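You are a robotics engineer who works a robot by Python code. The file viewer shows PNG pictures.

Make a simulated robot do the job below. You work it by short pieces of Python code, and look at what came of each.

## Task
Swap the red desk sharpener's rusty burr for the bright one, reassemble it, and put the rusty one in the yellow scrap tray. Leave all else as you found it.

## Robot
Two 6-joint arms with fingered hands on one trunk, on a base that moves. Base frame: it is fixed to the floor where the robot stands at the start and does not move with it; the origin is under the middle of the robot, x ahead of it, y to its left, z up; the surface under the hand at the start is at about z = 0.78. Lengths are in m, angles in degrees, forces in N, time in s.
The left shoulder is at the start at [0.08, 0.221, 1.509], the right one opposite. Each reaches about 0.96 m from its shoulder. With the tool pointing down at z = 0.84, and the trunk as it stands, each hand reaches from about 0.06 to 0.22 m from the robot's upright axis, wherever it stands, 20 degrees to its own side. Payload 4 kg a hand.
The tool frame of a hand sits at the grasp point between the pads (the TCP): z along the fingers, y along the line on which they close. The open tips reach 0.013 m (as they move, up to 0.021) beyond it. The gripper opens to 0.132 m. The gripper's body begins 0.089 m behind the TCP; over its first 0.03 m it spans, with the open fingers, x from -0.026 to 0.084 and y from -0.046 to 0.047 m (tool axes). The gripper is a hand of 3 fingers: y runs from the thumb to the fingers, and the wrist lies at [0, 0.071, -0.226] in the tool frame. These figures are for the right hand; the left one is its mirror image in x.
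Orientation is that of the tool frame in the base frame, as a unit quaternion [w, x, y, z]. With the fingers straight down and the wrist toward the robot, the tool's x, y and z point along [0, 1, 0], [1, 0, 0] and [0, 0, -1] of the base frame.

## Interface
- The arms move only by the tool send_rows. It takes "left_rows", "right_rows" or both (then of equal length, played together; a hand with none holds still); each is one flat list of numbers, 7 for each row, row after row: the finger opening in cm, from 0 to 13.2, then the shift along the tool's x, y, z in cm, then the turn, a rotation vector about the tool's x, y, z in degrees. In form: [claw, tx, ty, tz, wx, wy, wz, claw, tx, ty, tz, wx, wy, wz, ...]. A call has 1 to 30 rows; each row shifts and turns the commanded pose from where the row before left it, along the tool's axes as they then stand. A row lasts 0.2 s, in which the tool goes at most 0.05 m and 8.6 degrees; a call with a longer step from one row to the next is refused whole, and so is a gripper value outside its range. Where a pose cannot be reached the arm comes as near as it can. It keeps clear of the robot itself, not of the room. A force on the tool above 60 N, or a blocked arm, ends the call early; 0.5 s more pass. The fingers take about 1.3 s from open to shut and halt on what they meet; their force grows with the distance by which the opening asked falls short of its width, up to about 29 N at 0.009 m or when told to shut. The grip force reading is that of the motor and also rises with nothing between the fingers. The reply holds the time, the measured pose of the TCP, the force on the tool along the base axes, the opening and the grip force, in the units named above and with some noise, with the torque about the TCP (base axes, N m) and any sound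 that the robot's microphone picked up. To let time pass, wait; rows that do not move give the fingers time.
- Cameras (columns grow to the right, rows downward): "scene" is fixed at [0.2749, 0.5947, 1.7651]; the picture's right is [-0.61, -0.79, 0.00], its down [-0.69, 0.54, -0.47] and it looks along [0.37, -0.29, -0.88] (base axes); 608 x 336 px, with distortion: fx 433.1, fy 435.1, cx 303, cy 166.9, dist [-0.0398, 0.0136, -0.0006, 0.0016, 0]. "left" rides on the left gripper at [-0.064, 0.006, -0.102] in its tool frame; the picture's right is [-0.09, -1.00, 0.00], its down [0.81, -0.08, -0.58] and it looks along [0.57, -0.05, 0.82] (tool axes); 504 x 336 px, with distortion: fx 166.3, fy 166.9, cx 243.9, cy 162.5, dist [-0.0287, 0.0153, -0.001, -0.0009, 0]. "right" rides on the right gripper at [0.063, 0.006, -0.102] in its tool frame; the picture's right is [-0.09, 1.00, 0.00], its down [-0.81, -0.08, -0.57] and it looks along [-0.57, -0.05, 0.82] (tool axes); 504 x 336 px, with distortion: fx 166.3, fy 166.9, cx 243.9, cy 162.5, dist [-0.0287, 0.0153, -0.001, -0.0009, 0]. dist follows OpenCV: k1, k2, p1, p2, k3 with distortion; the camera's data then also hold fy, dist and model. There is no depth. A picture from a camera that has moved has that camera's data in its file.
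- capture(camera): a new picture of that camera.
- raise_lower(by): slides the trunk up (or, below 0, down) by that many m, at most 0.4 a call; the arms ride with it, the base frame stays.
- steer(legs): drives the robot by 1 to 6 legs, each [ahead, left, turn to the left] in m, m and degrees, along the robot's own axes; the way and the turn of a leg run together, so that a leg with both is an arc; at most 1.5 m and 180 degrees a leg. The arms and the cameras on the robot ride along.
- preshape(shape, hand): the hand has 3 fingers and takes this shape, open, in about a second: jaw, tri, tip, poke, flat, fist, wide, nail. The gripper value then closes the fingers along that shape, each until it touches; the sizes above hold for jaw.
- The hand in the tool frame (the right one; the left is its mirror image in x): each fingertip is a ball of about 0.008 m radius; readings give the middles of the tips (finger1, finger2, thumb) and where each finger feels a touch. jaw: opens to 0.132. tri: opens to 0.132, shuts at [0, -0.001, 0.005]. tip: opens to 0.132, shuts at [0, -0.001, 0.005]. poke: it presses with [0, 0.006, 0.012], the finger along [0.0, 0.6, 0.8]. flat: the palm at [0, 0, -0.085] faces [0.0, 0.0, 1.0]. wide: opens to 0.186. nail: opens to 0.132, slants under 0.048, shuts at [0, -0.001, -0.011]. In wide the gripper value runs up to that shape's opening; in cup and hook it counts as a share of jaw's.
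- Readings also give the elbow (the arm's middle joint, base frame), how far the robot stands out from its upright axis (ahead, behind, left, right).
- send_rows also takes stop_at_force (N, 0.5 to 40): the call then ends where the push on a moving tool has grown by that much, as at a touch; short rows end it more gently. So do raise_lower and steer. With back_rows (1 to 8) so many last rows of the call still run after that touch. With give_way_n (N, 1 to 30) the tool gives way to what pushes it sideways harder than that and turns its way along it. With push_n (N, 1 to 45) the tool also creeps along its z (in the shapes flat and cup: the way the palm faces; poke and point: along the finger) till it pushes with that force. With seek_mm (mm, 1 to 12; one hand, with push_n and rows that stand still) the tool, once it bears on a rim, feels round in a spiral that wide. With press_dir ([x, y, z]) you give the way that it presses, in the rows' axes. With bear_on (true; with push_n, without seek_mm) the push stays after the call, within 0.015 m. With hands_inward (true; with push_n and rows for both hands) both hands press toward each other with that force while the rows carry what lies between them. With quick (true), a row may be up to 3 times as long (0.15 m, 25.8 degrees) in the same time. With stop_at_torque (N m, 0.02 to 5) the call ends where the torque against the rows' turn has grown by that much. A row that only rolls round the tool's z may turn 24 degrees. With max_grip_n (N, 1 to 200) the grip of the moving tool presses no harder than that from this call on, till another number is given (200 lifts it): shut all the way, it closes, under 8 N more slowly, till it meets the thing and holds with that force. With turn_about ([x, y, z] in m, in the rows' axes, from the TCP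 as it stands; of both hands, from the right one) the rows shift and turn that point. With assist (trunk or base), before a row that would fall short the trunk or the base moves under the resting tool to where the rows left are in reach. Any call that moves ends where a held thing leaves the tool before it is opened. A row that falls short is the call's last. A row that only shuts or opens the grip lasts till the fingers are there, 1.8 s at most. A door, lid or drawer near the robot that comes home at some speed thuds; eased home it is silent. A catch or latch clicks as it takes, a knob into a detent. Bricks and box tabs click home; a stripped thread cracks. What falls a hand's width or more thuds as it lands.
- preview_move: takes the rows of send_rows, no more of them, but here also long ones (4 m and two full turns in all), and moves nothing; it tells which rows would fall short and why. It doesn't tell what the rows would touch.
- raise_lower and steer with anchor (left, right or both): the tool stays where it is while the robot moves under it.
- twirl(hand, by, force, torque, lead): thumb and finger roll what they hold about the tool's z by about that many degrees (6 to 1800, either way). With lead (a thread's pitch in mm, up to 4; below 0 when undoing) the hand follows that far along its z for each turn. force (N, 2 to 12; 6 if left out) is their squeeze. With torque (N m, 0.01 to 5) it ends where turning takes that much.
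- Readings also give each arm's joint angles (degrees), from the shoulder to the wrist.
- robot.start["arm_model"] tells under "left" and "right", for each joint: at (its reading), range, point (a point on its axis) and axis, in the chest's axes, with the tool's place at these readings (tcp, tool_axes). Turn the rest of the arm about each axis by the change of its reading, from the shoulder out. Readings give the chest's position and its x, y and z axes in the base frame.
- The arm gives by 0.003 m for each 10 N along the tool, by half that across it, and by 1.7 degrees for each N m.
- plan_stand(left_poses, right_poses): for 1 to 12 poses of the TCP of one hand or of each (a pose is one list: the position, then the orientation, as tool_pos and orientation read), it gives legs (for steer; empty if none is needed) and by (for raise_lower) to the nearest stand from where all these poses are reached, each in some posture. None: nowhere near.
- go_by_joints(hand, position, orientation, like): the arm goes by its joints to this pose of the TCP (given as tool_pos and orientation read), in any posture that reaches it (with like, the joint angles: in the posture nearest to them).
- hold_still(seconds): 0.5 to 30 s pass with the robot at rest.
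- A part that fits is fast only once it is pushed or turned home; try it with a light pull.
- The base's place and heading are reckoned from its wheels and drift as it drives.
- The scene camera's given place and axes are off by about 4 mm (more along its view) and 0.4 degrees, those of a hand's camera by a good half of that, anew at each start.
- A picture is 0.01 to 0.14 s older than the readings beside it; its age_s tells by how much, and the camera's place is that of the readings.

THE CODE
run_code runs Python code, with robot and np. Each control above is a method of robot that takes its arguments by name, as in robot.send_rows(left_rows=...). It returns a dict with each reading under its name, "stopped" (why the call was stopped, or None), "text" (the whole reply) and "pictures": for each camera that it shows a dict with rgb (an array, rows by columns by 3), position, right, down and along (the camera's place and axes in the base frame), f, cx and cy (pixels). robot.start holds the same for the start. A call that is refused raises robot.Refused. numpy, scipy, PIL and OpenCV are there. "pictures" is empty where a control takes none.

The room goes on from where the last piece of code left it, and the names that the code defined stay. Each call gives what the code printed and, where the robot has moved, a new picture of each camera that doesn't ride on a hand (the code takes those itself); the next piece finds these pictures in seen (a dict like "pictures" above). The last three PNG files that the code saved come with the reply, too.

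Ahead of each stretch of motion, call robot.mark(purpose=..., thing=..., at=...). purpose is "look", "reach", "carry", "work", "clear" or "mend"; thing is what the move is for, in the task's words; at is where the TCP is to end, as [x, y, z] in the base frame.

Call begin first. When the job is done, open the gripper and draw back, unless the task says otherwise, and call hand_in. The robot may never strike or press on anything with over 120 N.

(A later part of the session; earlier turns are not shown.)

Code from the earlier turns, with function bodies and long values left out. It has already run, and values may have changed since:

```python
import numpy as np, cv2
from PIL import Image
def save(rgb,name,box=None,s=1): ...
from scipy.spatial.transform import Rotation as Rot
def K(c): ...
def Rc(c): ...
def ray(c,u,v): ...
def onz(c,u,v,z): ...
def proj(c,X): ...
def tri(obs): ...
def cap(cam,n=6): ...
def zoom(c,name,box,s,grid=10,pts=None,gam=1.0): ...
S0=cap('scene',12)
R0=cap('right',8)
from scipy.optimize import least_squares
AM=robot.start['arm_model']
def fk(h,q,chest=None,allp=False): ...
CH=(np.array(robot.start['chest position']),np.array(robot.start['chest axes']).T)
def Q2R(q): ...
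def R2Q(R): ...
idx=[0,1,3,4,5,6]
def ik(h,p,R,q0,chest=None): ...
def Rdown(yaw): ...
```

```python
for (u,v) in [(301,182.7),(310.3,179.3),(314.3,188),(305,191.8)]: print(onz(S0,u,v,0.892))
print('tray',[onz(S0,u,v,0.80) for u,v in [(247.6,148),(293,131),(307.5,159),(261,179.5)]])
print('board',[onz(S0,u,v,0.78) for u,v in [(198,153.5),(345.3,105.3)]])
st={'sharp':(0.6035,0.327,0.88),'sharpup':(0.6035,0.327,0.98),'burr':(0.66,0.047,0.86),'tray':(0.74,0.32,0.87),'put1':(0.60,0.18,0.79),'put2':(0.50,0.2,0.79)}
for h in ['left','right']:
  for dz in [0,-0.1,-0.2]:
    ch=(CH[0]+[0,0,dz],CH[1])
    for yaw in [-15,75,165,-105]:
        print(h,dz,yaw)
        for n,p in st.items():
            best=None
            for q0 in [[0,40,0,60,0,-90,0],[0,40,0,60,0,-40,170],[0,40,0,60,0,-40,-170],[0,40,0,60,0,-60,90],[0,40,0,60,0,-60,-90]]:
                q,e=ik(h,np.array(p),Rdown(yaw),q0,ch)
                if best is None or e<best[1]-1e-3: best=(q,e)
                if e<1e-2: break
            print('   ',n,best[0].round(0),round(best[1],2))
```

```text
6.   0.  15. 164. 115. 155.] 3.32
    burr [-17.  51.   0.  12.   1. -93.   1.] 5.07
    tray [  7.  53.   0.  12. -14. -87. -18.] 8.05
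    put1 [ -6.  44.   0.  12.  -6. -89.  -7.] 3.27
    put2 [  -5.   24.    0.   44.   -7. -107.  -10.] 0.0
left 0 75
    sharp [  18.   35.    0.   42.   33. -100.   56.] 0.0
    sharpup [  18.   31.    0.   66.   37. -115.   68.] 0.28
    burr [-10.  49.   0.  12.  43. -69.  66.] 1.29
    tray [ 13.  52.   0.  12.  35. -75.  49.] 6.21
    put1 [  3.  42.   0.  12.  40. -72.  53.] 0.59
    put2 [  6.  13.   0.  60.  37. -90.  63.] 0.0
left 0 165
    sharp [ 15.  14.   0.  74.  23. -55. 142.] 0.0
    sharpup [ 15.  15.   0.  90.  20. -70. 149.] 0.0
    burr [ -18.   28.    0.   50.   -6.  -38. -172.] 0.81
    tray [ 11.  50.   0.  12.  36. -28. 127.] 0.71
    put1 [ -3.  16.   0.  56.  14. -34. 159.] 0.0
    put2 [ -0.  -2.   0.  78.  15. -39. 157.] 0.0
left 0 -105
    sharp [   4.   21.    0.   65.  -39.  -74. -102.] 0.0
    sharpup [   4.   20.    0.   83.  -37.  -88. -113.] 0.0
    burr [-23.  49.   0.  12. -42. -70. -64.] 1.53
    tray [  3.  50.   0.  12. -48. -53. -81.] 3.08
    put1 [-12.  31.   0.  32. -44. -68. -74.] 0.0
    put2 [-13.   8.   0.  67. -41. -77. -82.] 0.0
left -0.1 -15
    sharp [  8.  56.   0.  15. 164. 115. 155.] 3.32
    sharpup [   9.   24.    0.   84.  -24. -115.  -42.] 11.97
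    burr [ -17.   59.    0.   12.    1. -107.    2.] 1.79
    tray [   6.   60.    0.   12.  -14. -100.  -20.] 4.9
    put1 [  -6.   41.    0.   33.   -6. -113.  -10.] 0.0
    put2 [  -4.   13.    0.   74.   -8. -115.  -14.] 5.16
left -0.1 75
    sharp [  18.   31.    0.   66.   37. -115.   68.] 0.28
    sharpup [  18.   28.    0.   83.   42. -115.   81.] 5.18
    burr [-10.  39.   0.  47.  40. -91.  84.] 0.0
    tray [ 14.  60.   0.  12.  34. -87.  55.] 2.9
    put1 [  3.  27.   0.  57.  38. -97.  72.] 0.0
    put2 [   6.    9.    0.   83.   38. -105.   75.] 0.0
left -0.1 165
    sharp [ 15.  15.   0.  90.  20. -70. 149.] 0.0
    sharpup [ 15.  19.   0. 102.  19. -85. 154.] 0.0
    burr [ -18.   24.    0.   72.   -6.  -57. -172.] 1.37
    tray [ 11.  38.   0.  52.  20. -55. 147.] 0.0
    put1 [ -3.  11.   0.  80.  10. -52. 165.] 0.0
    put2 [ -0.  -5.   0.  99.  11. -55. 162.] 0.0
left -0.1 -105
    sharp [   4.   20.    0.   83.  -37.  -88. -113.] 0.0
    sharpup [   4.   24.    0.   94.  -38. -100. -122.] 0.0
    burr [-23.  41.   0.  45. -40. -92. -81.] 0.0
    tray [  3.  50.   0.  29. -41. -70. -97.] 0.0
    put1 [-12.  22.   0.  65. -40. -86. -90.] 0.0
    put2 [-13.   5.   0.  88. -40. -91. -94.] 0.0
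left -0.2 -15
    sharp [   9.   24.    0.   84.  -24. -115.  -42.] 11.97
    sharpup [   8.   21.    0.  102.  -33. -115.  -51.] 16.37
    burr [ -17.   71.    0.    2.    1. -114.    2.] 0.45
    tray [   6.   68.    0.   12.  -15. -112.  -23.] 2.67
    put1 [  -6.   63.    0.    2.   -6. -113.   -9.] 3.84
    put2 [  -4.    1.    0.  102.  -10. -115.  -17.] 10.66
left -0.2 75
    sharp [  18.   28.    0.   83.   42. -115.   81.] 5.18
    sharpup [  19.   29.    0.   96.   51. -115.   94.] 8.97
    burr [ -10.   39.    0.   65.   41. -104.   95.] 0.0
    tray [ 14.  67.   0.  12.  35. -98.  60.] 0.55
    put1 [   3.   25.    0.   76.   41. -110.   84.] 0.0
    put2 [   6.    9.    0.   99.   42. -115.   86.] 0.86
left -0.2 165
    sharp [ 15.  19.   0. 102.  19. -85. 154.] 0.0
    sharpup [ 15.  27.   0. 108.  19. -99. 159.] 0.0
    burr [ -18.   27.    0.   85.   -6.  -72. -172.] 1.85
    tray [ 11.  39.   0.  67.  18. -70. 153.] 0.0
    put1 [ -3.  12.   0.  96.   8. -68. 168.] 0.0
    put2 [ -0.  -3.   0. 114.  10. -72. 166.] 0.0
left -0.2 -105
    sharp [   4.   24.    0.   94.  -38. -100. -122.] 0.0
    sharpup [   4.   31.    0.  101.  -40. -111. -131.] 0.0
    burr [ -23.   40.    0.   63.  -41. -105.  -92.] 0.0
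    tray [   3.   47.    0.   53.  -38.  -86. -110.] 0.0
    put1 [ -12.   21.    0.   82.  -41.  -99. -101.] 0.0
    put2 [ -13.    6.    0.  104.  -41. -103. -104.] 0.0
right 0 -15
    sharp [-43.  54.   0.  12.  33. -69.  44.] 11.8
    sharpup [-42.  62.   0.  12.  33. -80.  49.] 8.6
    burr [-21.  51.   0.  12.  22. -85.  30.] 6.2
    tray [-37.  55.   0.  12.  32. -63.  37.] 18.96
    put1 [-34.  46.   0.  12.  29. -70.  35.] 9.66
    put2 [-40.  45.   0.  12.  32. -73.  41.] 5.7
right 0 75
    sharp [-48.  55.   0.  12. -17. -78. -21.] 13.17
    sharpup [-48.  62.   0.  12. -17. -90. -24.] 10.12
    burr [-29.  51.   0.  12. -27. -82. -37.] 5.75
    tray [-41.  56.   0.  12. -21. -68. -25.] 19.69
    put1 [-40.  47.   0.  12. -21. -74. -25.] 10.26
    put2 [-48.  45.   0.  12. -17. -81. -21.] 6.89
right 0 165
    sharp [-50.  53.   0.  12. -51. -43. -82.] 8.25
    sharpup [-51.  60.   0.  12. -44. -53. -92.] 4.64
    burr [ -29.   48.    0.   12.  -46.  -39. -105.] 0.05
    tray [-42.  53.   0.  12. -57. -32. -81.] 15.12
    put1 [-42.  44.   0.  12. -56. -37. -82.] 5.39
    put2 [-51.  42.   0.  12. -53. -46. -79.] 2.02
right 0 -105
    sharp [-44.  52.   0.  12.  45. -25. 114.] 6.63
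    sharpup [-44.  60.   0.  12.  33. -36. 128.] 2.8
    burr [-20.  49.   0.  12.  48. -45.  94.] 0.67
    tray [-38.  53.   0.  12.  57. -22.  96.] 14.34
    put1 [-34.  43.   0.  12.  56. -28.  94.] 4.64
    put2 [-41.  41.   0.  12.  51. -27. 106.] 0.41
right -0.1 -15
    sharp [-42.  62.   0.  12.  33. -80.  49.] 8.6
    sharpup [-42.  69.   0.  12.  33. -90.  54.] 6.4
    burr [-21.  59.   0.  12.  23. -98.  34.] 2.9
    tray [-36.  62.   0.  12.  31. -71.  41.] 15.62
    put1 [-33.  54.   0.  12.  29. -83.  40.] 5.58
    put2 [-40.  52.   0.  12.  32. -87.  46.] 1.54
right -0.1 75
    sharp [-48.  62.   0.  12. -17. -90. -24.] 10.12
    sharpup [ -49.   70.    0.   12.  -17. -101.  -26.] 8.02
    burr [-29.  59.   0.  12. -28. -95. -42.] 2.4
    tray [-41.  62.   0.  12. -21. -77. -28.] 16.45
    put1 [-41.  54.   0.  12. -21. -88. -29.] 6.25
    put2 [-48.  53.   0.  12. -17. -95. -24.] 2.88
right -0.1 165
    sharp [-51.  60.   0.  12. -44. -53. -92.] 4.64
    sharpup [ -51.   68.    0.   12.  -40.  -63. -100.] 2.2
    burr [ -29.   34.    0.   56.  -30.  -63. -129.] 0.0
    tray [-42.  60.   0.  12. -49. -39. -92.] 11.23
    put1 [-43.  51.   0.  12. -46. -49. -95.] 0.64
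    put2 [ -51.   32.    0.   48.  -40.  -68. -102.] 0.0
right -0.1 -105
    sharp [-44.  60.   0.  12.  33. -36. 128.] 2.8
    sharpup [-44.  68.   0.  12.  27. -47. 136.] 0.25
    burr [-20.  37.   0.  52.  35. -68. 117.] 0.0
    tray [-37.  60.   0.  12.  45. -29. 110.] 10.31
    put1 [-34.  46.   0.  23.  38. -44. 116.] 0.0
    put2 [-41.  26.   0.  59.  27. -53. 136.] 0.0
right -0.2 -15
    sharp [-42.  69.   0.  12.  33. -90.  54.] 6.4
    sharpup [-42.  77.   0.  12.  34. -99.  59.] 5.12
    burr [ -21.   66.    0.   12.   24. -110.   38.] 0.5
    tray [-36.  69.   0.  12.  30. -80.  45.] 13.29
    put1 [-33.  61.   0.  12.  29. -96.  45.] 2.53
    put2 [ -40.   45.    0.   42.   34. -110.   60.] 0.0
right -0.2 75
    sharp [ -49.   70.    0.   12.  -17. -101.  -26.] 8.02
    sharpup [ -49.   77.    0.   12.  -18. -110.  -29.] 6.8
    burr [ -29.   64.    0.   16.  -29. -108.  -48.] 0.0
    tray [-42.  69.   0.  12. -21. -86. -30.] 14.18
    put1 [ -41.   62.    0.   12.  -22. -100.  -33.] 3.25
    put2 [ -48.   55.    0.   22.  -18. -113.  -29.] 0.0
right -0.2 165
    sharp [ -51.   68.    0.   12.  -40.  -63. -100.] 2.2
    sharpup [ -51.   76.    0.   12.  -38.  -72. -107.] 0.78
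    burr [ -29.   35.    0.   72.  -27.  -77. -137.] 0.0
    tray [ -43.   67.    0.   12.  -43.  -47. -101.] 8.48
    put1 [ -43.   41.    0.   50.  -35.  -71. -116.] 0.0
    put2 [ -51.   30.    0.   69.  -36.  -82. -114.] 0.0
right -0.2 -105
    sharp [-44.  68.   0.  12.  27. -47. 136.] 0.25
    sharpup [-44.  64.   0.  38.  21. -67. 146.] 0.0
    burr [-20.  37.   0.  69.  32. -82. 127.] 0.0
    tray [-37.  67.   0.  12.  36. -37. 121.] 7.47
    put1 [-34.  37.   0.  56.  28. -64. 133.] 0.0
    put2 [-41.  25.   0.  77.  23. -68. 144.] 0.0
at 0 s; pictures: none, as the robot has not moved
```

```python
L0=cap('left',4)
e1=np.array([np.cos(np.radians(-16)),np.sin(np.radians(-16)),0]); e2=np.array([-e1[1],e1[0],0]); ez=np.array([0,0,1.])
def tb(p): return np.array([p@e1,p@e2,p[2]])
for u,v in [(60,5),(260,83),(440,165)]:
    p=onz(L0,u,v,0.0); print('wall',p,tb(p))
for u,v in [(190,14)]:
    p=onz(L0,u,v,0.0); print('leg',p,tb(p))
for u,v in [(407,325),(440,290),(480,263),(520,272),(560,315)]:
    print('base',onz(S0,u,v,0.2),onz(S0,u,v,0.3))
for u,v in [(319.2,140.7),(326.5,142.2),(322.3,149.2),(315.3,147.6)]: print('shank',onz(R0,u,v,0.868))
zoom(R0,'a.png',(0,0,170,200),5)
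zoom(S0,'b.png',(150,200,608,336),3,grid=20)
def chest_at(bx,by,hd,dz):
    Rz=Rot.from_euler('z',hd,degrees=True).as_matrix()
    return (Rz@CH[0]+[bx,by,dz],Rz@CH[1])
stR={'sharp':(0.6035,0.327,0.862),'sharpup':(0.6035,0.327,0.97),'burr':(0.66,0.047,0.86),'tray':(0.745,0.30,0.87),'put':(0.56,0.19,0.79)}
stL={'crank':(0.6035,0.327,0.882),'crankup':(0.6035,0.327,0.97),'wait':(0.6,0.52,0.97)}
for cand in [(0.10,0.08,0,-0.1),(0.12,0.15,15,0),(0.12,0.12,10,-0.05),(0.14,0.18,0,0),(0.1,0.0,20,-0.1),(0.14,0.16,10,0)]:
    ch=chest_at(*cand); print(cand)
    for n,p in stR.items():
        q,e=ik('right',np.array(p),Rdown(-105),[-30,40,0,60,30,-60,120],ch); print('   R',n,q.round(0),round(e,2))
    for n,p in stL.items():
        q,e=ik('left',np.array(p),Rdown(165),[10,20,0,70,10,-60,150],ch); print('   L',n,q.round(0),round(e,2))
```

```text
wall [1.1377 0.6068 0.    ] [0.9264 0.8969 0.    ]
wall [0.147  0.8468 0.    ] [-0.0921  0.8545  0.    ]
wall [-1.3959  1.3099  0.    ] [-1.7029  0.8744  0.    ]
leg [0.5335 0.5712 0.    ] [0.3554 0.6961 0.    ]
base [0.2331 0.1729 0.2   ] [0.2357 0.1998 0.3   ]
base [ 0.246  -0.0039  0.2   ] [0.2479 0.0344 0.3   ]
base [ 0.2229 -0.192   0.2   ] [ 0.2262 -0.1417  0.3   ]
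base [ 0.1089 -0.2825  0.2   ] [ 0.1195 -0.2265  0.3   ]
base [-0.0774 -0.2732  0.2   ] [-0.0549 -0.2177  0.3   ]
shank [0.6553 0.0536 0.868 ]
shank [0.6658 0.0503 0.868 ]
shank [0.662  0.0394 0.868 ]
shank [0.6515 0.043  0.868 ]
(0.1, 0.08, 0, -0.1)
   R sharp [-45.  31.   0.  63.  22. -60. 144.] 0.0
   R sharpup [-45.  33.   0.  78.  20. -75. 151.] 0.0
   R burr [-14.  15.   0.  86.  35. -81. 120.] 0.0
   R tray [-34.  59.   0.  12.  37. -43. 118.] 0.72
   R put [-36.  10.   0.  81.  27. -61. 134.] 0.0
   L crank [  7.  -2.   0. 112.  15. -72. 158.] 0.0
   L crankup [  7.   2.   0. 122.  14. -87. 162.] 0.0
   L wait [ 34.  12.   0. 110.  29. -93. 140.] 0.0
(0.12, 0.15, 15, 0)
   R sharp [-27.  11.   0.  76.  25. -54. 138.] 0.0
   R sharpup [-27.  11.   0.  94.  22. -71. 146.] 0.0
   R burr [ 12.   1.   0.  87.  39. -77. 103.] 0.0
   R tray [-15.  29.   0.  49.  34. -53. 120.] 0.0
   R put [-15.  -5.   0.  82.  35. -52. 119.] 0.0
   L crank [-21.   2.   0.  90.   8. -52. 168.] 0.0
   L crankup [-21.   3.   0. 103.   7. -67. 170.] 0.0
   L wait [  6.   7.   0.  99.  24. -73. 143.] 0.0
(0.12, 0.12, 10, -0.05)
   R sharp [-35.  17.   0.  76.  22. -59. 144.] 0.0
   R sharpup [-35.  18.   0.  92.  20. -75. 151.] 0.0
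   R burr [  1.   4.   0.  92.  37. -80. 112.] 0.0
   R tray [-23.  35.   0.  49.  31. -56. 126.] 0.0
   R put [-24.  -1.   0.  87.  30. -57. 129.] 0.0
   L crank [-11.  -1.   0. 102.  10. -62. 164.] 0.0
   L crankup [-11.   2.   0. 114.   9. -76. 167.] 0.0
   L wait [ 17.   8.   0. 106.  26. -83. 142.] 0.0
(0.14, 0.18, 0, 0)
   R sharp [-39.  15.   0.  70.  28. -54. 134.] 0.0
   R sharpup [-39.  14.   0.  89.  23. -71. 143.] 0.0
   R burr [ -3.   7.   0.  81.  39. -77. 102.] 0.0
   R tray [-28.  38.   0.  35.  38. -49. 114.] 0.0
   R put [-27.  -0.   0.  77.  37. -53. 116.] 0.0
   L crank [ -9.  -9.   0. 102.   6. -53. 172.] 0.32
   L crankup [ -9.  -9.   0. 116.   6. -67. 172.] 0.67
   L wait [ 24.  -5.   0. 113.  25. -75. 142.] 0.0
(0.1, 0.0, 20, -0.1)
   R sharp [-33.  28.   0.  68.  17. -59. 154.] 0.0
   R sharpup [-33.  30.   0.  82.  15. -75. 159.] 0.0
   R burr [ -2.   7.   0.  98.  31. -79. 128.] 0.0
   R tray [-21.  45.   0.  39.  27. -52. 135.] 0.0
   R put [-26.   6.   0.  87.  21. -58. 145.] 0.0
   L crank [ -6.  11.   0.  95.  19. -71. 150.] 0.0
   L crankup [ -6.  15.   0. 105.  18. -84. 155.] 0.0
   L wait [ 15.  26.   0.  88.  30. -87. 136.] 0.0
(0.14, 0.16, 10, 0)
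   R sharp [-33.  11.   0.  76.  25. -54. 139.] 0.0
   R sharpup [-33.  10.   0.  94.  21. -71. 147.] 0.0
   R burr [  7.   1.   0.  87.  39. -77. 103.] 0.0
   R tray [-20.  29.   0.  50.  34. -53. 121.] 0.0
   R put [-20.  -5.   0.  82.  35. -52. 119.] 0.0
   L crank [-17.  -4.   0.  96.   6. -53. 171.] 0.0
   L crankup [-17.  -3.   0. 110.   5. -67. 172.] 0.04
   L wait [ 13.   1.   0. 106.  24. -75. 143.] 0.0
at 0 s; pictures: a.png, b.png
```

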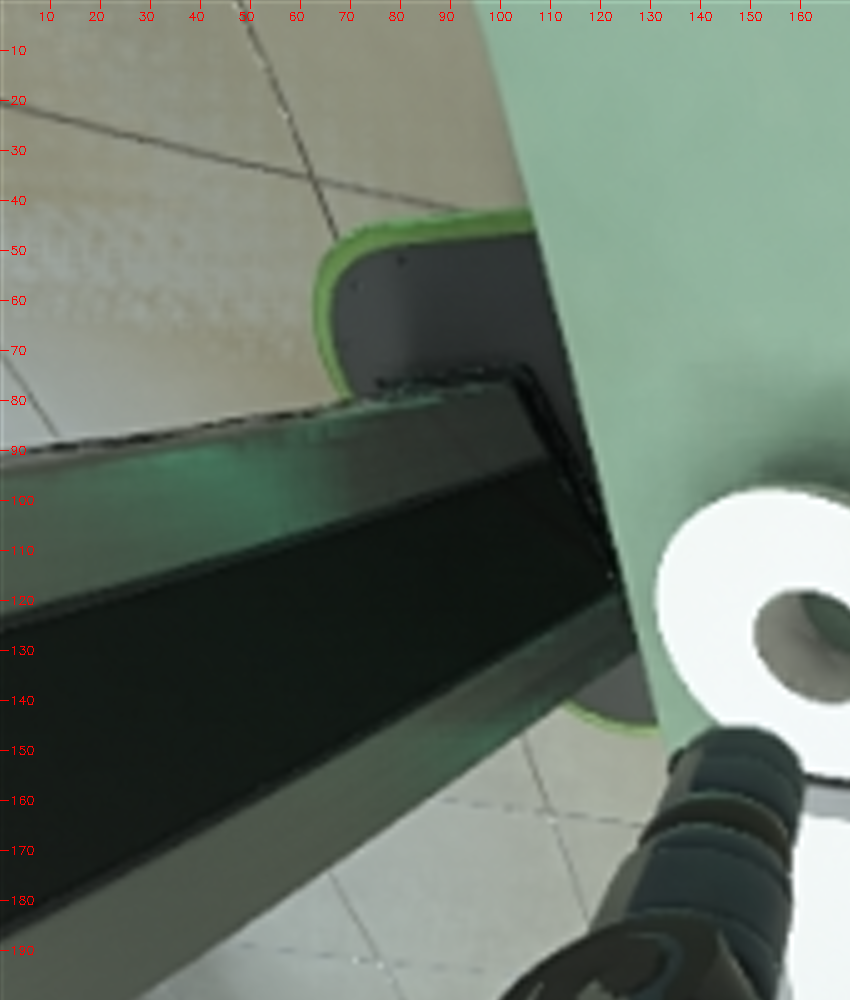

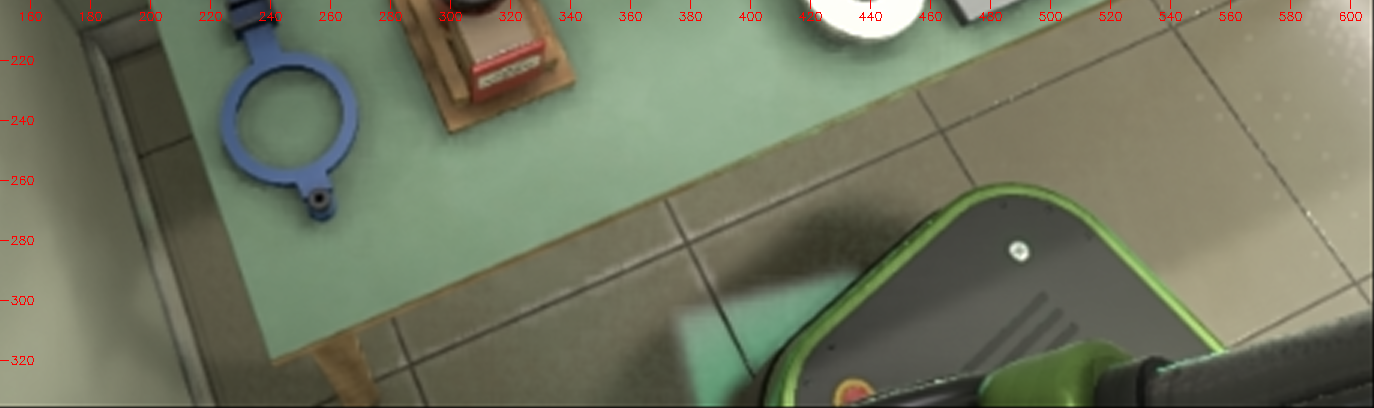

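```python
ST=dict(robot.start)
def upd(r):
    global CH
    for k,v in r.items():
        if k not in('pictures',): ST[k]=v
    if 'chest position' in r: CH=(np.array(r['chest position']),np.array(r['chest axes']).T)
    return r
def pose(h): return np.array(ST[h+'_tool_pos']),Q2R(ST[h+'_orientation'])
def yaw_of(R): return np.degrees(np.arctan2(R[1,1],R[0,1]))
def show(r=None,hs=('left','right')):
    if r is not None: print('stopped:',r.get('stopped'),'t',r.get('time_s'))
    for h in hs:
        p,R=pose(h)
        print(h,p,'yaw %.1f'%yaw_of(R),'z',R[:,2].round(3),'F',ST[h+'_contact_force'],'M',ST[h+'_moment'],'w',ST[h+'_gripper_width'],'g',ST[h+'_grasp_force'],'q',ST[h+'_joint angles'])
    if r is not None:
        for l in r['text'].split('\n'):
            if not any(l.startswith(k) for k in ['time_s','left_tool','left_or','left_contact','left_mom','left_gr','left_shape','left_fingertips','left_joint','left_elbow','right_tool','right_or','right_contact','right_mom','right_gr','right_shape','right_fingertips','right_joint','right_elbow','trunk travel','stands out','chest','robot x']): print('  >',l)
def to_rows(p0,R0_,poses,ws):
    rows=[];p,R=p0,R0_
    for (pn,Rn),w in zip(poses,ws):
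        rows+= [float(w)]+list(R.T@(pn-p)*100)+list(np.degrees(Rot.from_matrix(R.T@Rn).as_rotvec()))
        p,R=pn,Rn
    return [float(x) for x in rows]
def maxstep(rows):
    a=np.array(rows).reshape(-1,7); return len(a),np.linalg.norm(a[:,1:4],axis=1).max().round(2),np.linalg.norm(a[:,4:],axis=1).max().round(2)
def ease(n,a=0.25):
    t=(np.arange(n)+.5)/n; v=np.minimum(1,np.minimum(t,1-t)/a) if a>0 else np.ones(n); s=np.cumsum(v); return s/s[-1]
from scipy.interpolate import PchipInterpolator
def path(h,wps,n=None,vmax=0.035,wmax=7.5,a=0.25,start=None):
    # wps: list of (pos, yaw or R); smooth curve through them
    p0,Ra=start if start else pose(h)
    ps=[p0]+[np.array(w[0],float) for w in wps]; Rs=[Ra]
    for w in wps: Rs.append(Rs[-1] if w[1] is None else (Rdown(w[1]) if np.isscalar(w[1]) else w[1]))
    rv=[Rot.from_matrix(Rs[i].T@Rs[i+1]).as_rotvec() for i in range(len(wps))]
    d=np.array([max(np.linalg.norm(ps[i+1]-ps[i])/vmax,np.degrees(np.linalg.norm(rv[i]))/wmax,1e-3) for i in range(len(wps))])
    s=np.r_[0,np.cumsum(d)]; f=PchipInterpolator(s,np.array(ps))
    if n is None: n=max(2,int(np.ceil(s[-1]/(1-a))))
    out=[]
    for t in ease(n,a)*s[-1]:
        i=min(np.searchsorted(s,t,side='right')-1,len(wps)-1)
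        out.append((f(t),Rs[i]@Rot.from_rotvec(rv[i]*(t-s[i])/d[i]).as_matrix()))
    return out
def mkrows(h,wps,w,w0=None,**k):
    P=path(h,wps,**k); p0,Ra=k.get('start') or pose(h)
    ws=[w]*len(P) if w0 is None else list(np.linspace(w0,w,len(P)+1)[1:])
    return to_rows(p0,Ra,P,ws),P
def chk(h,P):
    q=ST[h+'_joint angles']
    for p,R in P:
        q,e=ik(h,p,R,q); pts=fk(h,q,allp=True)
        print(p.round(3),'%.0f'%yaw_of(R),R[:,2].round(2),q.round(0),round(e,2),"wrist y' %.3f"%(pts[5]@e2))
q0=np.array(ST['left_joint angles'])
pT=np.array([0.615,0.385,0.985]); q1,e=ik('left',pT,Rdown(165),[15,15,0,90,20,-70,149]); print(q1,e)
P=[fk('left',q0+(q1-q0)*s) for s in ease(28,0.15)]
chk('left',P)
```

```text
[ 21.3636  19.2      0.      84.5886  23.7337 -71.3376 142.5626] 3.930010698506183e-14
[0.255 0.741 0.976] 1 [ 0.01  0.02 -1.  ] [  65.   31.    0.   64.  -38. -110.  -73.] 0.0 wrist y' 0.798
[0.265 0.744 0.975] 2 [ 0.03  0.05 -1.  ] [  64.   31.    0.   65.  -37. -109.  -69.] 0.0 wrist y' 0.796
[0.281 0.749 0.974] 4 [ 0.06  0.12 -0.99] [  63.   31.    0.   65.  -36. -108.  -64.] 0.0 wrist y' 0.793
[0.303 0.755 0.974] 7 [ 0.1   0.2  -0.97] [  62.   30.    0.   66.  -33. -107.  -56.] 0.0 wrist y' 0.788
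[0.329 0.761 0.975] 11 [ 0.14  0.3  -0.94] [  60.   30.    0.   67.  -31. -105.  -47.] 0.0 wrist y' 0.781
[0.354 0.765 0.978] 15 [ 0.18  0.39 -0.91] [  58.   29.    0.   68.  -28. -104.  -38.] 0.0 wrist y' 0.773
[0.377 0.767 0.982] 20 [ 0.21  0.47 -0.86] [  56.   29.    0.   68.  -26. -102.  -29.] 0.0 wrist y' 0.765
[0.399 0.767 0.987] 25 [ 0.22  0.54 -0.81] [  54.   28.    0.   69.  -23. -100.  -20.] 0.0 wrist y' 0.757
[0.42  0.764 0.992] 30 [ 0.23  0.6  -0.77] [ 52.  28.   0.  70. -20. -99. -11.] 0.0 wrist y' 0.748
[0.438 0.76  0.997] 36 [ 0.23  0.65 -0.72] [ 51.  27.   0.  71. -18. -97.  -2.] 0.0 wrist y' 0.739
[0.455 0.753 1.001] 44 [ 0.22  0.7  -0.68] [ 49.  27.   0.  72. -15. -96.   7.] 0.0 wrist y' 0.729
[0.471 0.744 1.005] 54 [ 0.21  0.73 -0.65] [ 47.  26.   0.  73. -12. -94.  16.] 0.0 wrist y' 0.719
[0.484 0.733 1.008] 65 [ 0.18  0.75 -0.63] [ 45.  26.   0.  74. -10. -92.  25.] 0.0 wrist y' 0.708
[0.497 0.72  1.009] 77 [ 0.15  0.77 -0.62] [ 43.  25.   0.  74.  -7. -91.  34.] 0.0 wrist y' 0.697
[0.508 0.704 1.009] 90 [ 0.12  0.77 -0.63] [ 41.  25.   0.  75.  -5. -89.  43.] 0.0 wrist y' 0.685
[0.519 0.686 1.008] 102 [ 0.08  0.76 -0.64] [ 40.  24.   0.  76.  -2. -87.  53.] 0.0 wrist y' 0.673
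[0.529 0.666 1.005] 112 [ 0.05  0.74 -0.67] [ 38.  24.   0.  77.   1. -86.  62.] 0.0 wrist y' 0.661
[0.539 0.643 1.002] 121 [ 0.02  0.71 -0.7 ] [ 36.  23.   0.  78.   3. -84.  71.] 0.0 wrist y' 0.648
[0.548 0.618 0.998] 129 [-0.01  0.67 -0.75] [ 34.  23.   0.  79.   6. -83.  80.] 0.0 wrist y' 0.635
[0.558 0.591 0.993] 135 [-0.03  0.61 -0.8 ] [ 32.  22.   0.  80.   8. -81.  89.] 0.0 wrist y' 0.622
[0.568 0.561 0.989] 140 [-0.04  0.53 -0.85] [ 30.  22.   0.  80.  11. -79.  98.] 0.0 wrist y' 0.608
[0.577 0.529 0.985] 146 [-0.04  0.45 -0.89] [ 29.  21.   0.  81.  14. -78. 107.] 0.0 wrist y' 0.594
[0.587 0.494 0.982] 151 [-0.04  0.35 -0.94] [ 27.  21.   0.  82.  16. -76. 116.] 0.0 wrist y' 0.580
[0.597 0.458 0.981] 155 [-0.03  0.24 -0.97] [ 25.  20.   0.  83.  19. -74. 125.] 0.0 wrist y' 0.566
[0.605 0.427 0.982] 160 [-0.02  0.14 -0.99] [ 23.  20.   0.  84.  21. -73. 133.] 0.0 wrist y' 0.554
[0.611 0.404 0.983] 163 [-0.01  0.06 -1.  ] [ 22.  19.   0.  84.  22. -72. 138.] 0.0 wrist y' 0.545
[0.614 0.39  0.984] 164 [-0.    0.02 -1.  ] [ 22.  19.   0.  84.  23. -72. 141.] 0.0 wrist y' 0.540
[0.615 0.385 0.985] 165 [ 0.  0. -1.] [ 21.  19.   0.  85.  24. -71. 143.] 0.0 wrist y' 0.538
at 0 s; pictures: none, as the robot has not moved
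```

```python
p0,Ra=pose('left'); sh=np.array([0.08,0.221,0])
S=ease(30,0.12); P=[]
for s in S:
    sp=s
    p=p0+(pT-p0)*sp+np.array([0.02,0.01,0.0])*np.sin(np.pi*sp)
    rad=(p-sh)*[1,1,0]; rad/=np.linalg.norm(rad)
    b=np.radians(19)*np.sin(np.pi*min(1,s/0.75))**1.5
    R=Rot.from_rotvec(np.cross(rad,ez)*b).as_matrix()@Rdown(165*s)
    P.append((p,R))
chk('left',P)
def handpts(p,R,w=0.132):
    L=np.array([[0,w/2+.018,0.01],[0,-w/2-.018,0.01],[0.028,w/2+0.02,-0.05],[-0.028,w/2+.02,-0.05],[-0.085,0.0,-0.1],[0.05,0,-0.14],[0,-.05,-.14]])
    return L@R.T+p
print([round(max(handpts(p,R)@e2),3) for p,R in P])
ws=np.interp(S,[0,0.5,1],[13.2,6,6])
rows=to_rows(p0,Ra,P,ws); print(maxstep(rows))
print(robot.preview_move(left_rows=rows)['text'])
```

```text
[0.256 0.738 0.974] 1 [ 0.  0. -1.] [  65.   32.    0.   63.  -38. -110.  -72.] 0.0 wrist y' 0.800
[0.262 0.733 0.974] 3 [ 0.    0.01 -1.  ] [  64.   32.    0.   64.  -37. -112.  -69.] 0.0 wrist y' 0.799
[0.273 0.725 0.975] 8 [ 0.01  0.03 -1.  ] [  63.   31.    0.   65.  -36. -115.  -64.] 0.0 wrist y' 0.794
[0.289 0.713 0.975] 14 [ 0.03  0.06 -1.  ] [  62.   29.    0.   67.  -33. -115.  -57.] 1.3 wrist y' 0.782
[0.305 0.7   0.976] 20 [ 0.05  0.1  -0.99] [  60.   27.    0.   70.  -29. -115.  -49.] 2.41 wrist y' 0.766
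[0.321 0.688 0.976] 26 [ 0.07  0.14 -0.99] [  59.   24.    0.   74.  -24. -115.  -40.] 3.2 wrist y' 0.747
[0.336 0.676 0.976] 32 [ 0.1   0.18 -0.98] [  58.   21.    0.   78.  -19. -115.  -31.] 3.68 wrist y' 0.729
[0.352 0.663 0.977] 38 [ 0.13  0.21 -0.97] [  56.   19.    0.   81.  -14. -115.  -22.] 3.88 wrist y' 0.713
[0.367 0.65  0.977] 45 [ 0.16  0.24 -0.96] [  55.   17.    0.   84.   -8. -115.  -12.] 3.88 wrist y' 0.700
[0.382 0.638 0.978] 51 [ 0.18  0.25 -0.95] [  54.   16.    0.   85.   -2. -115.   -3.] 3.74 wrist y' 0.689
[0.397 0.625 0.978] 58 [ 0.2   0.25 -0.95] [  53.   16.    0.   86.    4. -115.    6.] 3.51 wrist y' 0.682
[0.412 0.612 0.978] 65 [ 0.21  0.25 -0.95] [  51.   16.    0.   87.   10. -115.   15.] 3.22 wrist y' 0.678
[0.426 0.599 0.979] 71 [ 0.21  0.23 -0.95] [  50.   16.    0.   87.   15. -115.   24.] 2.88 wrist y' 0.676
[0.44  0.586 0.979] 77 [ 0.21  0.21 -0.96] [  49.   17.    0.   86.   21. -115.   32.] 2.47 wrist y' 0.677
[0.454 0.572 0.98 ] 84 [ 0.19  0.18 -0.96] [  48.   18.    0.   85.   26. -115.   41.] 1.96 wrist y' 0.679
[0.468 0.559 0.98 ] 89 [ 0.17  0.15 -0.97] [  47.   20.    0.   83.   30. -115.   50.] 1.32 wrist y' 0.682
[0.481 0.545 0.98 ] 95 [ 0.14  0.11 -0.98] [  45.   21.    0.   81.   34. -115.   58.] 0.51 wrist y' 0.686
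[0.494 0.532 0.981] 101 [ 0.11  0.08 -0.99] [  44.   23.    0.   79.   37. -114.   67.] 0.0 wrist y' 0.686
[0.507 0.518 0.981] 108 [ 0.07  0.05 -1.  ] [  42.   23.    0.   78.   39. -111.   75.] 0.0 wrist y' 0.681
[0.519 0.504 0.982] 114 [ 0.04  0.02 -1.  ] [  40.   24.    0.   77.   41. -107.   83.] 0.0 wrist y' 0.675
[0.531 0.489 0.982] 120 [ 0.01  0.01 -1.  ] [  38.   24.    0.   77.   41. -103.   90.] 0.0 wrist y' 0.665
[0.543 0.475 0.982] 126 [ 0.  0. -1.] [ 36.  23.   0.  79.  41. -99.  97.] 0.0 wrist y' 0.650
[0.555 0.461 0.983] 132 [ 0.  0. -1.] [ 34.  22.   0.  80.  40. -94. 104.] 0.0 wrist y' 0.633
[0.567 0.446 0.983] 139 [ 0.  0. -1.] [ 32.  21.   0.  82.  38. -89. 111.] 0.0 wrist y' 0.616
[0.578 0.432 0.984] 145 [ 0.  0. -1.] [ 30.  20.   0.  83.  36. -85. 118.] 0.0 wrist y' 0.598
[0.59  0.417 0.984] 151 [ 0.  0. -1.] [ 27.  20.   0.  84.  33. -80. 125.] 0.0 wrist y' 0.580
[0.601 0.403 0.984] 157 [ 0.  0. -1.] [ 25.  19.   0.  84.  29. -76. 132.] 0.0 wrist y' 0.562
[0.609 0.393 0.985] 162 [ 0.  0. -1.] [ 23.  19.   0.  85.  26. -73. 138.] 0.0 wrist y' 0.549
[0.613 0.387 0.985] 164 [ 0.  0. -1.] [ 22.  19.   0.  85.  24. -72. 141.] 0.0 wrist y' 0.541
[0.615 0.385 0.985] 165 [ 0.  0. -1.] [ 21.  19.   0.  85.  24. -71. 143.] 0.0 wrist y' 0.538
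[np.float64(0.832), np.float64(0.832), np.float64(0.831), np.float64(0.828), np.float64(0.824), np.float64(0.819), np.float64(0.813), np.float64(0.806), np.float64(0.799), np.float64(0.795), np.float64(0.79), np.float64(0.783), np.float64(0.776), np.float64(0.768), np.float64(0.759), np.float64(0.748), np.float64(0.739), np.float64(0.731), np.float64(0.721), np.float64(0.71), np.float64(0.697), np.float64(0.681), np.float64(0.668), np.float64(0.662), np.float64(0.655), np.float64(0.647), np.float64(0.638), np.float64(0.631), np.float64(0.626), np.float64(0.625)]
(30, np.float64(2.01), np.float64(6.86))
left hand would fall short: row 4, 5, 6, 7, 8, 9, 10, 11, 12, 13, 14, 15, 16, 17, 18, 19, 20, 21, 22, 23, 24, 25, 26, 27, 28, 29 (row 4: joint 5 at its end (1 is at the shoulder); short by 0.018 m and 6.0 degrees; another posture of the arm reaches the last pose; with assist the robot looks for a place from which the rows are in reach)
left fingertips at the last pose, as now bent (base frame): [[0.545, 0.416, 0.982], [0.539, 0.392, 0.982], [0.686, 0.365, 0.983]]
at 0 s; pictures: scene
```

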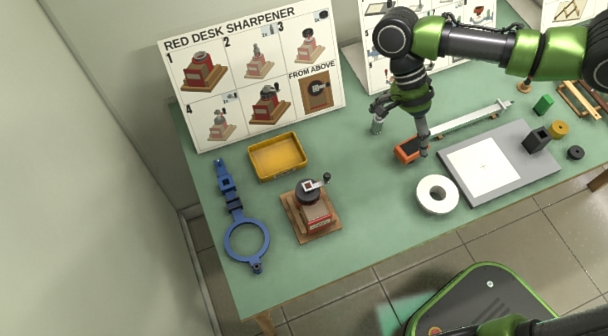

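```python
P=[]
for s in S:
    p=p0+(pT-p0)*s+np.array([0.045,0.005,0.0])*np.sin(np.pi*s)
    rad=(p-sh)*[1,1,0]; rad/=np.linalg.norm(rad)
    b=np.radians(29)*np.sin(np.pi*min(1,s/0.8)**0.85)
    R=Rot.from_rotvec(np.cross(rad,ez)*b).as_matrix()@Rdown(165*s)
    P.append((p,R))
chk('left',P)
print([float(round(max(handpts(p,R)@e2),3)) for p,R in P])
rows=to_rows(p0,Ra,P,ws); print(maxstep(rows))
print(robot.preview_move(left_rows=rows)['text'])
```

```text
[0.256 0.738 0.974] 1 [ 0.01  0.02 -1.  ] [  65.   31.    0.   65.  -38. -110.  -72.] 0.0 wrist y' 0.796
[0.264 0.733 0.974] 3 [ 0.02  0.07 -1.  ] [  64.   29.    0.   68.  -37. -111.  -68.] 0.0 wrist y' 0.784
[0.277 0.724 0.975] 8 [ 0.05  0.13 -0.99] [  62.   27.    0.   72.  -35. -112.  -62.] 0.0 wrist y' 0.769
[0.296 0.711 0.975] 13 [ 0.09  0.21 -0.97] [  60.   24.    0.   77.  -32. -114.  -53.] 0.0 wrist y' 0.749
[0.314 0.698 0.976] 19 [ 0.13  0.27 -0.96] [  59.   21.    0.   80.  -28. -115.  -43.] 0.2 wrist y' 0.731
[0.333 0.686 0.976] 25 [ 0.17  0.31 -0.93] [  57.   19.    0.   84.  -23. -115.  -34.] 0.52 wrist y' 0.714
[0.351 0.673 0.976] 31 [ 0.21  0.34 -0.92] [  56.   17.    0.   86.  -18. -115.  -26.] 0.67 wrist y' 0.699
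[0.369 0.66  0.977] 37 [ 0.24  0.37 -0.9 ] [  54.   16.    0.   88.  -12. -115.  -17.] 0.7 wrist y' 0.688
[0.386 0.647 0.977] 44 [ 0.27  0.38 -0.89] [  53.   15.    0.   89.   -6. -115.   -9.] 0.64 wrist y' 0.680
[0.403 0.634 0.978] 51 [ 0.3   0.38 -0.88] [  52.   15.    0.   90.   -0. -115.   -1.] 0.51 wrist y' 0.674
[0.42  0.621 0.978] 59 [ 0.31  0.37 -0.87] [  51.   15.    0.   90.    5. -115.    7.] 0.32 wrist y' 0.670
[0.435 0.607 0.978] 66 [ 0.33  0.35 -0.88] [  50.   15.    0.   90.   11. -115.   15.] 0.08 wrist y' 0.668
[0.451 0.594 0.979] 73 [ 0.33  0.33 -0.88] [  49.   16.    0.   89.   17. -114.   23.] 0.0 wrist y' 0.666
[0.465 0.581 0.979] 79 [ 0.33  0.31 -0.89] [  48.   16.    0.   89.   22. -113.   31.] 0.0 wrist y' 0.665
[0.479 0.567 0.98 ] 85 [ 0.32  0.28 -0.91] [  47.   16.    0.   88.   26. -112.   39.] 0.0 wrist y' 0.664
[0.493 0.554 0.98 ] 91 [ 0.3   0.24 -0.92] [  45.   17.    0.   87.   31. -110.   47.] 0.0 wrist y' 0.663
[0.505 0.54  0.98 ] 97 [ 0.28  0.21 -0.94] [  44.   18.    0.   86.   34. -108.   55.] 0.0 wrist y' 0.661
[0.517 0.527 0.981] 102 [ 0.24  0.17 -0.96] [  42.   19.    0.   84.   37. -106.   63.] 0.0 wrist y' 0.659
[0.529 0.513 0.981] 108 [ 0.2   0.13 -0.97] [  41.   20.    0.   83.   39. -104.   71.] 0.0 wrist y' 0.656
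[0.54  0.499 0.982] 114 [ 0.16  0.1  -0.98] [  39.   21.    0.   82.   41. -101.   79.] 0.0 wrist y' 0.653
[0.55  0.486 0.982] 120 [ 0.11  0.06 -0.99] [ 37.  22.   0.  80.  41. -98.  88.] 0.0 wrist y' 0.648
[0.56  0.472 0.982] 126 [ 0.05  0.03 -1.  ] [ 35.  23.   0.  79.  41. -96.  96.] 0.0 wrist y' 0.642
[0.57  0.458 0.983] 132 [ 0.  0. -1.] [ 33.  24.   0.  78.  39. -93. 104.] 0.0 wrist y' 0.634
[0.579 0.444 0.983] 139 [ 0.  0. -1.] [ 31.  22.   0.  80.  38. -88. 111.] 0.0 wrist y' 0.617
[0.588 0.43  0.984] 145 [ 0.  0. -1.] [ 29.  21.   0.  81.  36. -84. 118.] 0.0 wrist y' 0.599
[0.596 0.416 0.984] 151 [ 0.  0. -1.] [ 27.  20.   0.  83.  33. -80. 125.] 0.0 wrist y' 0.580
[0.605 0.403 0.984] 157 [ 0.  0. -1.] [ 24.  20.   0.  84.  29. -76. 132.] 0.0 wrist y' 0.562
[0.61  0.393 0.985] 162 [ 0.  0. -1.] [ 23.  19.   0.  84.  26. -73. 138.] 0.0 wrist y' 0.549
[0.614 0.387 0.985] 164 [ 0.  0. -1.] [ 22.  19.   0.  85.  24. -72. 141.] 0.0 wrist y' 0.541
[0.615 0.385 0.985] 165 [ 0.  0. -1.] [ 21.  19.   0.  85.  24. -71. 143.] 0.0 wrist y' 0.538
[0.831, 0.828, 0.825, 0.819, 0.813, 0.807, 0.804, 0.801, 0.797, 0.793, 0.788, 0.782, 0.775, 0.768, 0.759, 0.749, 0.738, 0.725, 0.716, 0.706, 0.694, 0.681, 0.67, 0.663, 0.656, 0.647, 0.638, 0.631, 0.626, 0.625]
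(30, np.float64(2.27), np.float64(7.79))
left hand would fall short: row 6, 7, 8, 9, 10, 11, 12, 13, 14, 15, 16, 17, 18, 19, 20, 21 (row 6: joint 5 at its end (1 is at the shoulder); short by 0.023 m and 7.0 degrees; another posture of the arm reaches the last pose; with assist the robot looks for a place from which the rows are in reach)
left fingertips at the last pose, as now bent (base frame): [[0.546, 0.415, 0.982], [0.539, 0.392, 0.982], [0.686, 0.365, 0.983]]
at 0 s; pictures: scene
```

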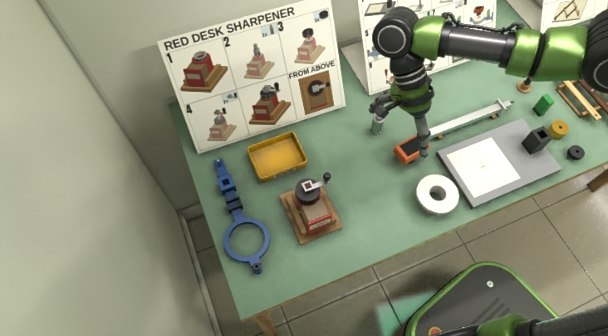

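```python
P=[]
for s in S:
    p=p0+(pT-p0)*s+np.array([0.06,0.012,-0.005])*np.sin(np.pi*s**0.85)
    rad=(p-sh)*[1,1,0]; rad/=np.linalg.norm(rad)
    b=np.radians(34)*np.sin(np.pi*min(1,s/0.85)**0.8)
    R=Rot.from_rotvec(np.cross(rad,ez)*b).as_matrix()@Rdown(165*s)
    P.append((p,R))
print([float(round(max(handpts(p,R)@e2),3)) for p,R in P])
rows=to_rows(p0,Ra,P,ws); print(maxstep(rows))
pv=robot.preview_move(left_rows=rows)['text']; print(pv)
if 'fall short' not in pv and maxstep(rows)[2]<8.6:
    robot.mark(purpose='reach',thing="sharpener's crank",at=[float(x) for x in pT])
    r=upd(robot.send_rows(left_rows=rows)); show(r)
    L1=cap('left',6); zoom(L1,'a.png',(0,0,504,336),2.5,grid=20)
```

```text
[0.831, 0.829, 0.826, 0.822, 0.816, 0.814, 0.812, 0.809, 0.806, 0.801, 0.797, 0.791, 0.784, 0.777, 0.768, 0.758, 0.746, 0.733, 0.719, 0.709, 0.696, 0.683, 0.668, 0.666, 0.658, 0.649, 0.639, 0.631, 0.626, 0.625]
(30, np.float64(2.45), np.float64(8.38))
every row is in reach
left fingertips at the last pose, as now bent (base frame): [[0.546, 0.416, 0.982], [0.54, 0.393, 0.982], [0.687, 0.366, 0.983]]
stopped: None t 7.1
left [0.614  0.3858 0.9858] yaw 164.9 z [ 0.003 -0.    -1.   ] F [0.0, 0.0, 0.1] M [0.04, -0.03, 0.0] w 0.0598 g 0.1 q [21.5, 18.8, 0.0, 85.7, 23.8, -71.9, 142.6]
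right [0.5577 0.1076 0.9697] yaw 0.2 z [-0.001 -0.001 -1.   ] F [-0.2, 0.8, 0.1] M [-0.03, -0.02, 0.02] w 0.1316 g 0.1 q [-31.0, 47.7, 0.0, 33.9, 21.5, -115.6, 34.4]
  > left joints allow a turn about the tool's z of: [80.0, -20.0]
at 7 s; pictures: scene, a.png
```

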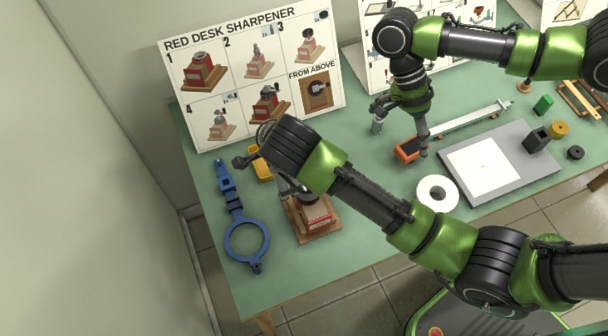

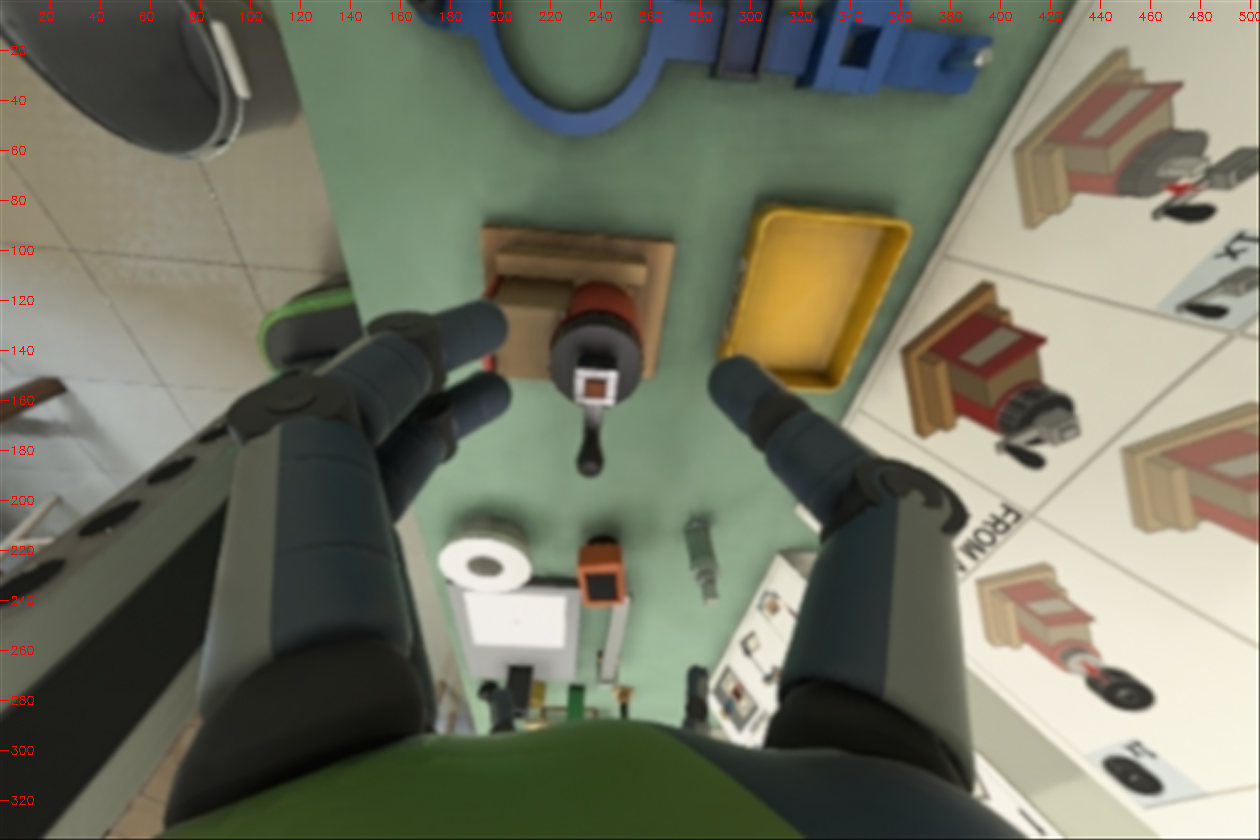

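```python
def sharp(c,s=1.2,k=1.2):
    d=dict(c); g=cv2.GaussianBlur(c['rgb'],(0,0),s); d['rgb']=np.clip(c['rgb']+k*(c['rgb']-g),0,255); return d
L1=cap('left',16)
zoom(sharp(L1),'a.png',(185,85,285,195),10,gam=0.7)
zoom(sharp(L1),'b.png',(350,10,504,200),6,grid=20)
zoom(sharp(L1),'c.png',(260,190,480,330),5,grid=20)
print({k:v for k,v in L1.items() if k!='rgb'})
print(ST['left_fingertips'])
```

```text
{'position': array([0.628 , 0.4475, 1.0882]), 'right': array([ 0.985 , -0.1725, -0.0005]), 'down': array([-0.1408, -0.8056,  0.5755]), 'along': array([-0.0996, -0.5669, -0.8178]), 'f': 166.3, 'cx': 243.9, 'cy': 162.5, 'fy': 166.9, 'dist': array([-0.0287,  0.0153, -0.001 , -0.0009,  0.    ]), 'model': 'radial', 'age_s': 0.024}
[[-0.0127, 0.0389, 0.0046], [0.0117, 0.0382, 0.0051], [0.0004, -0.0392, 0.0046]]
at 7 s; pictures: a.png, b.png, c.png
```

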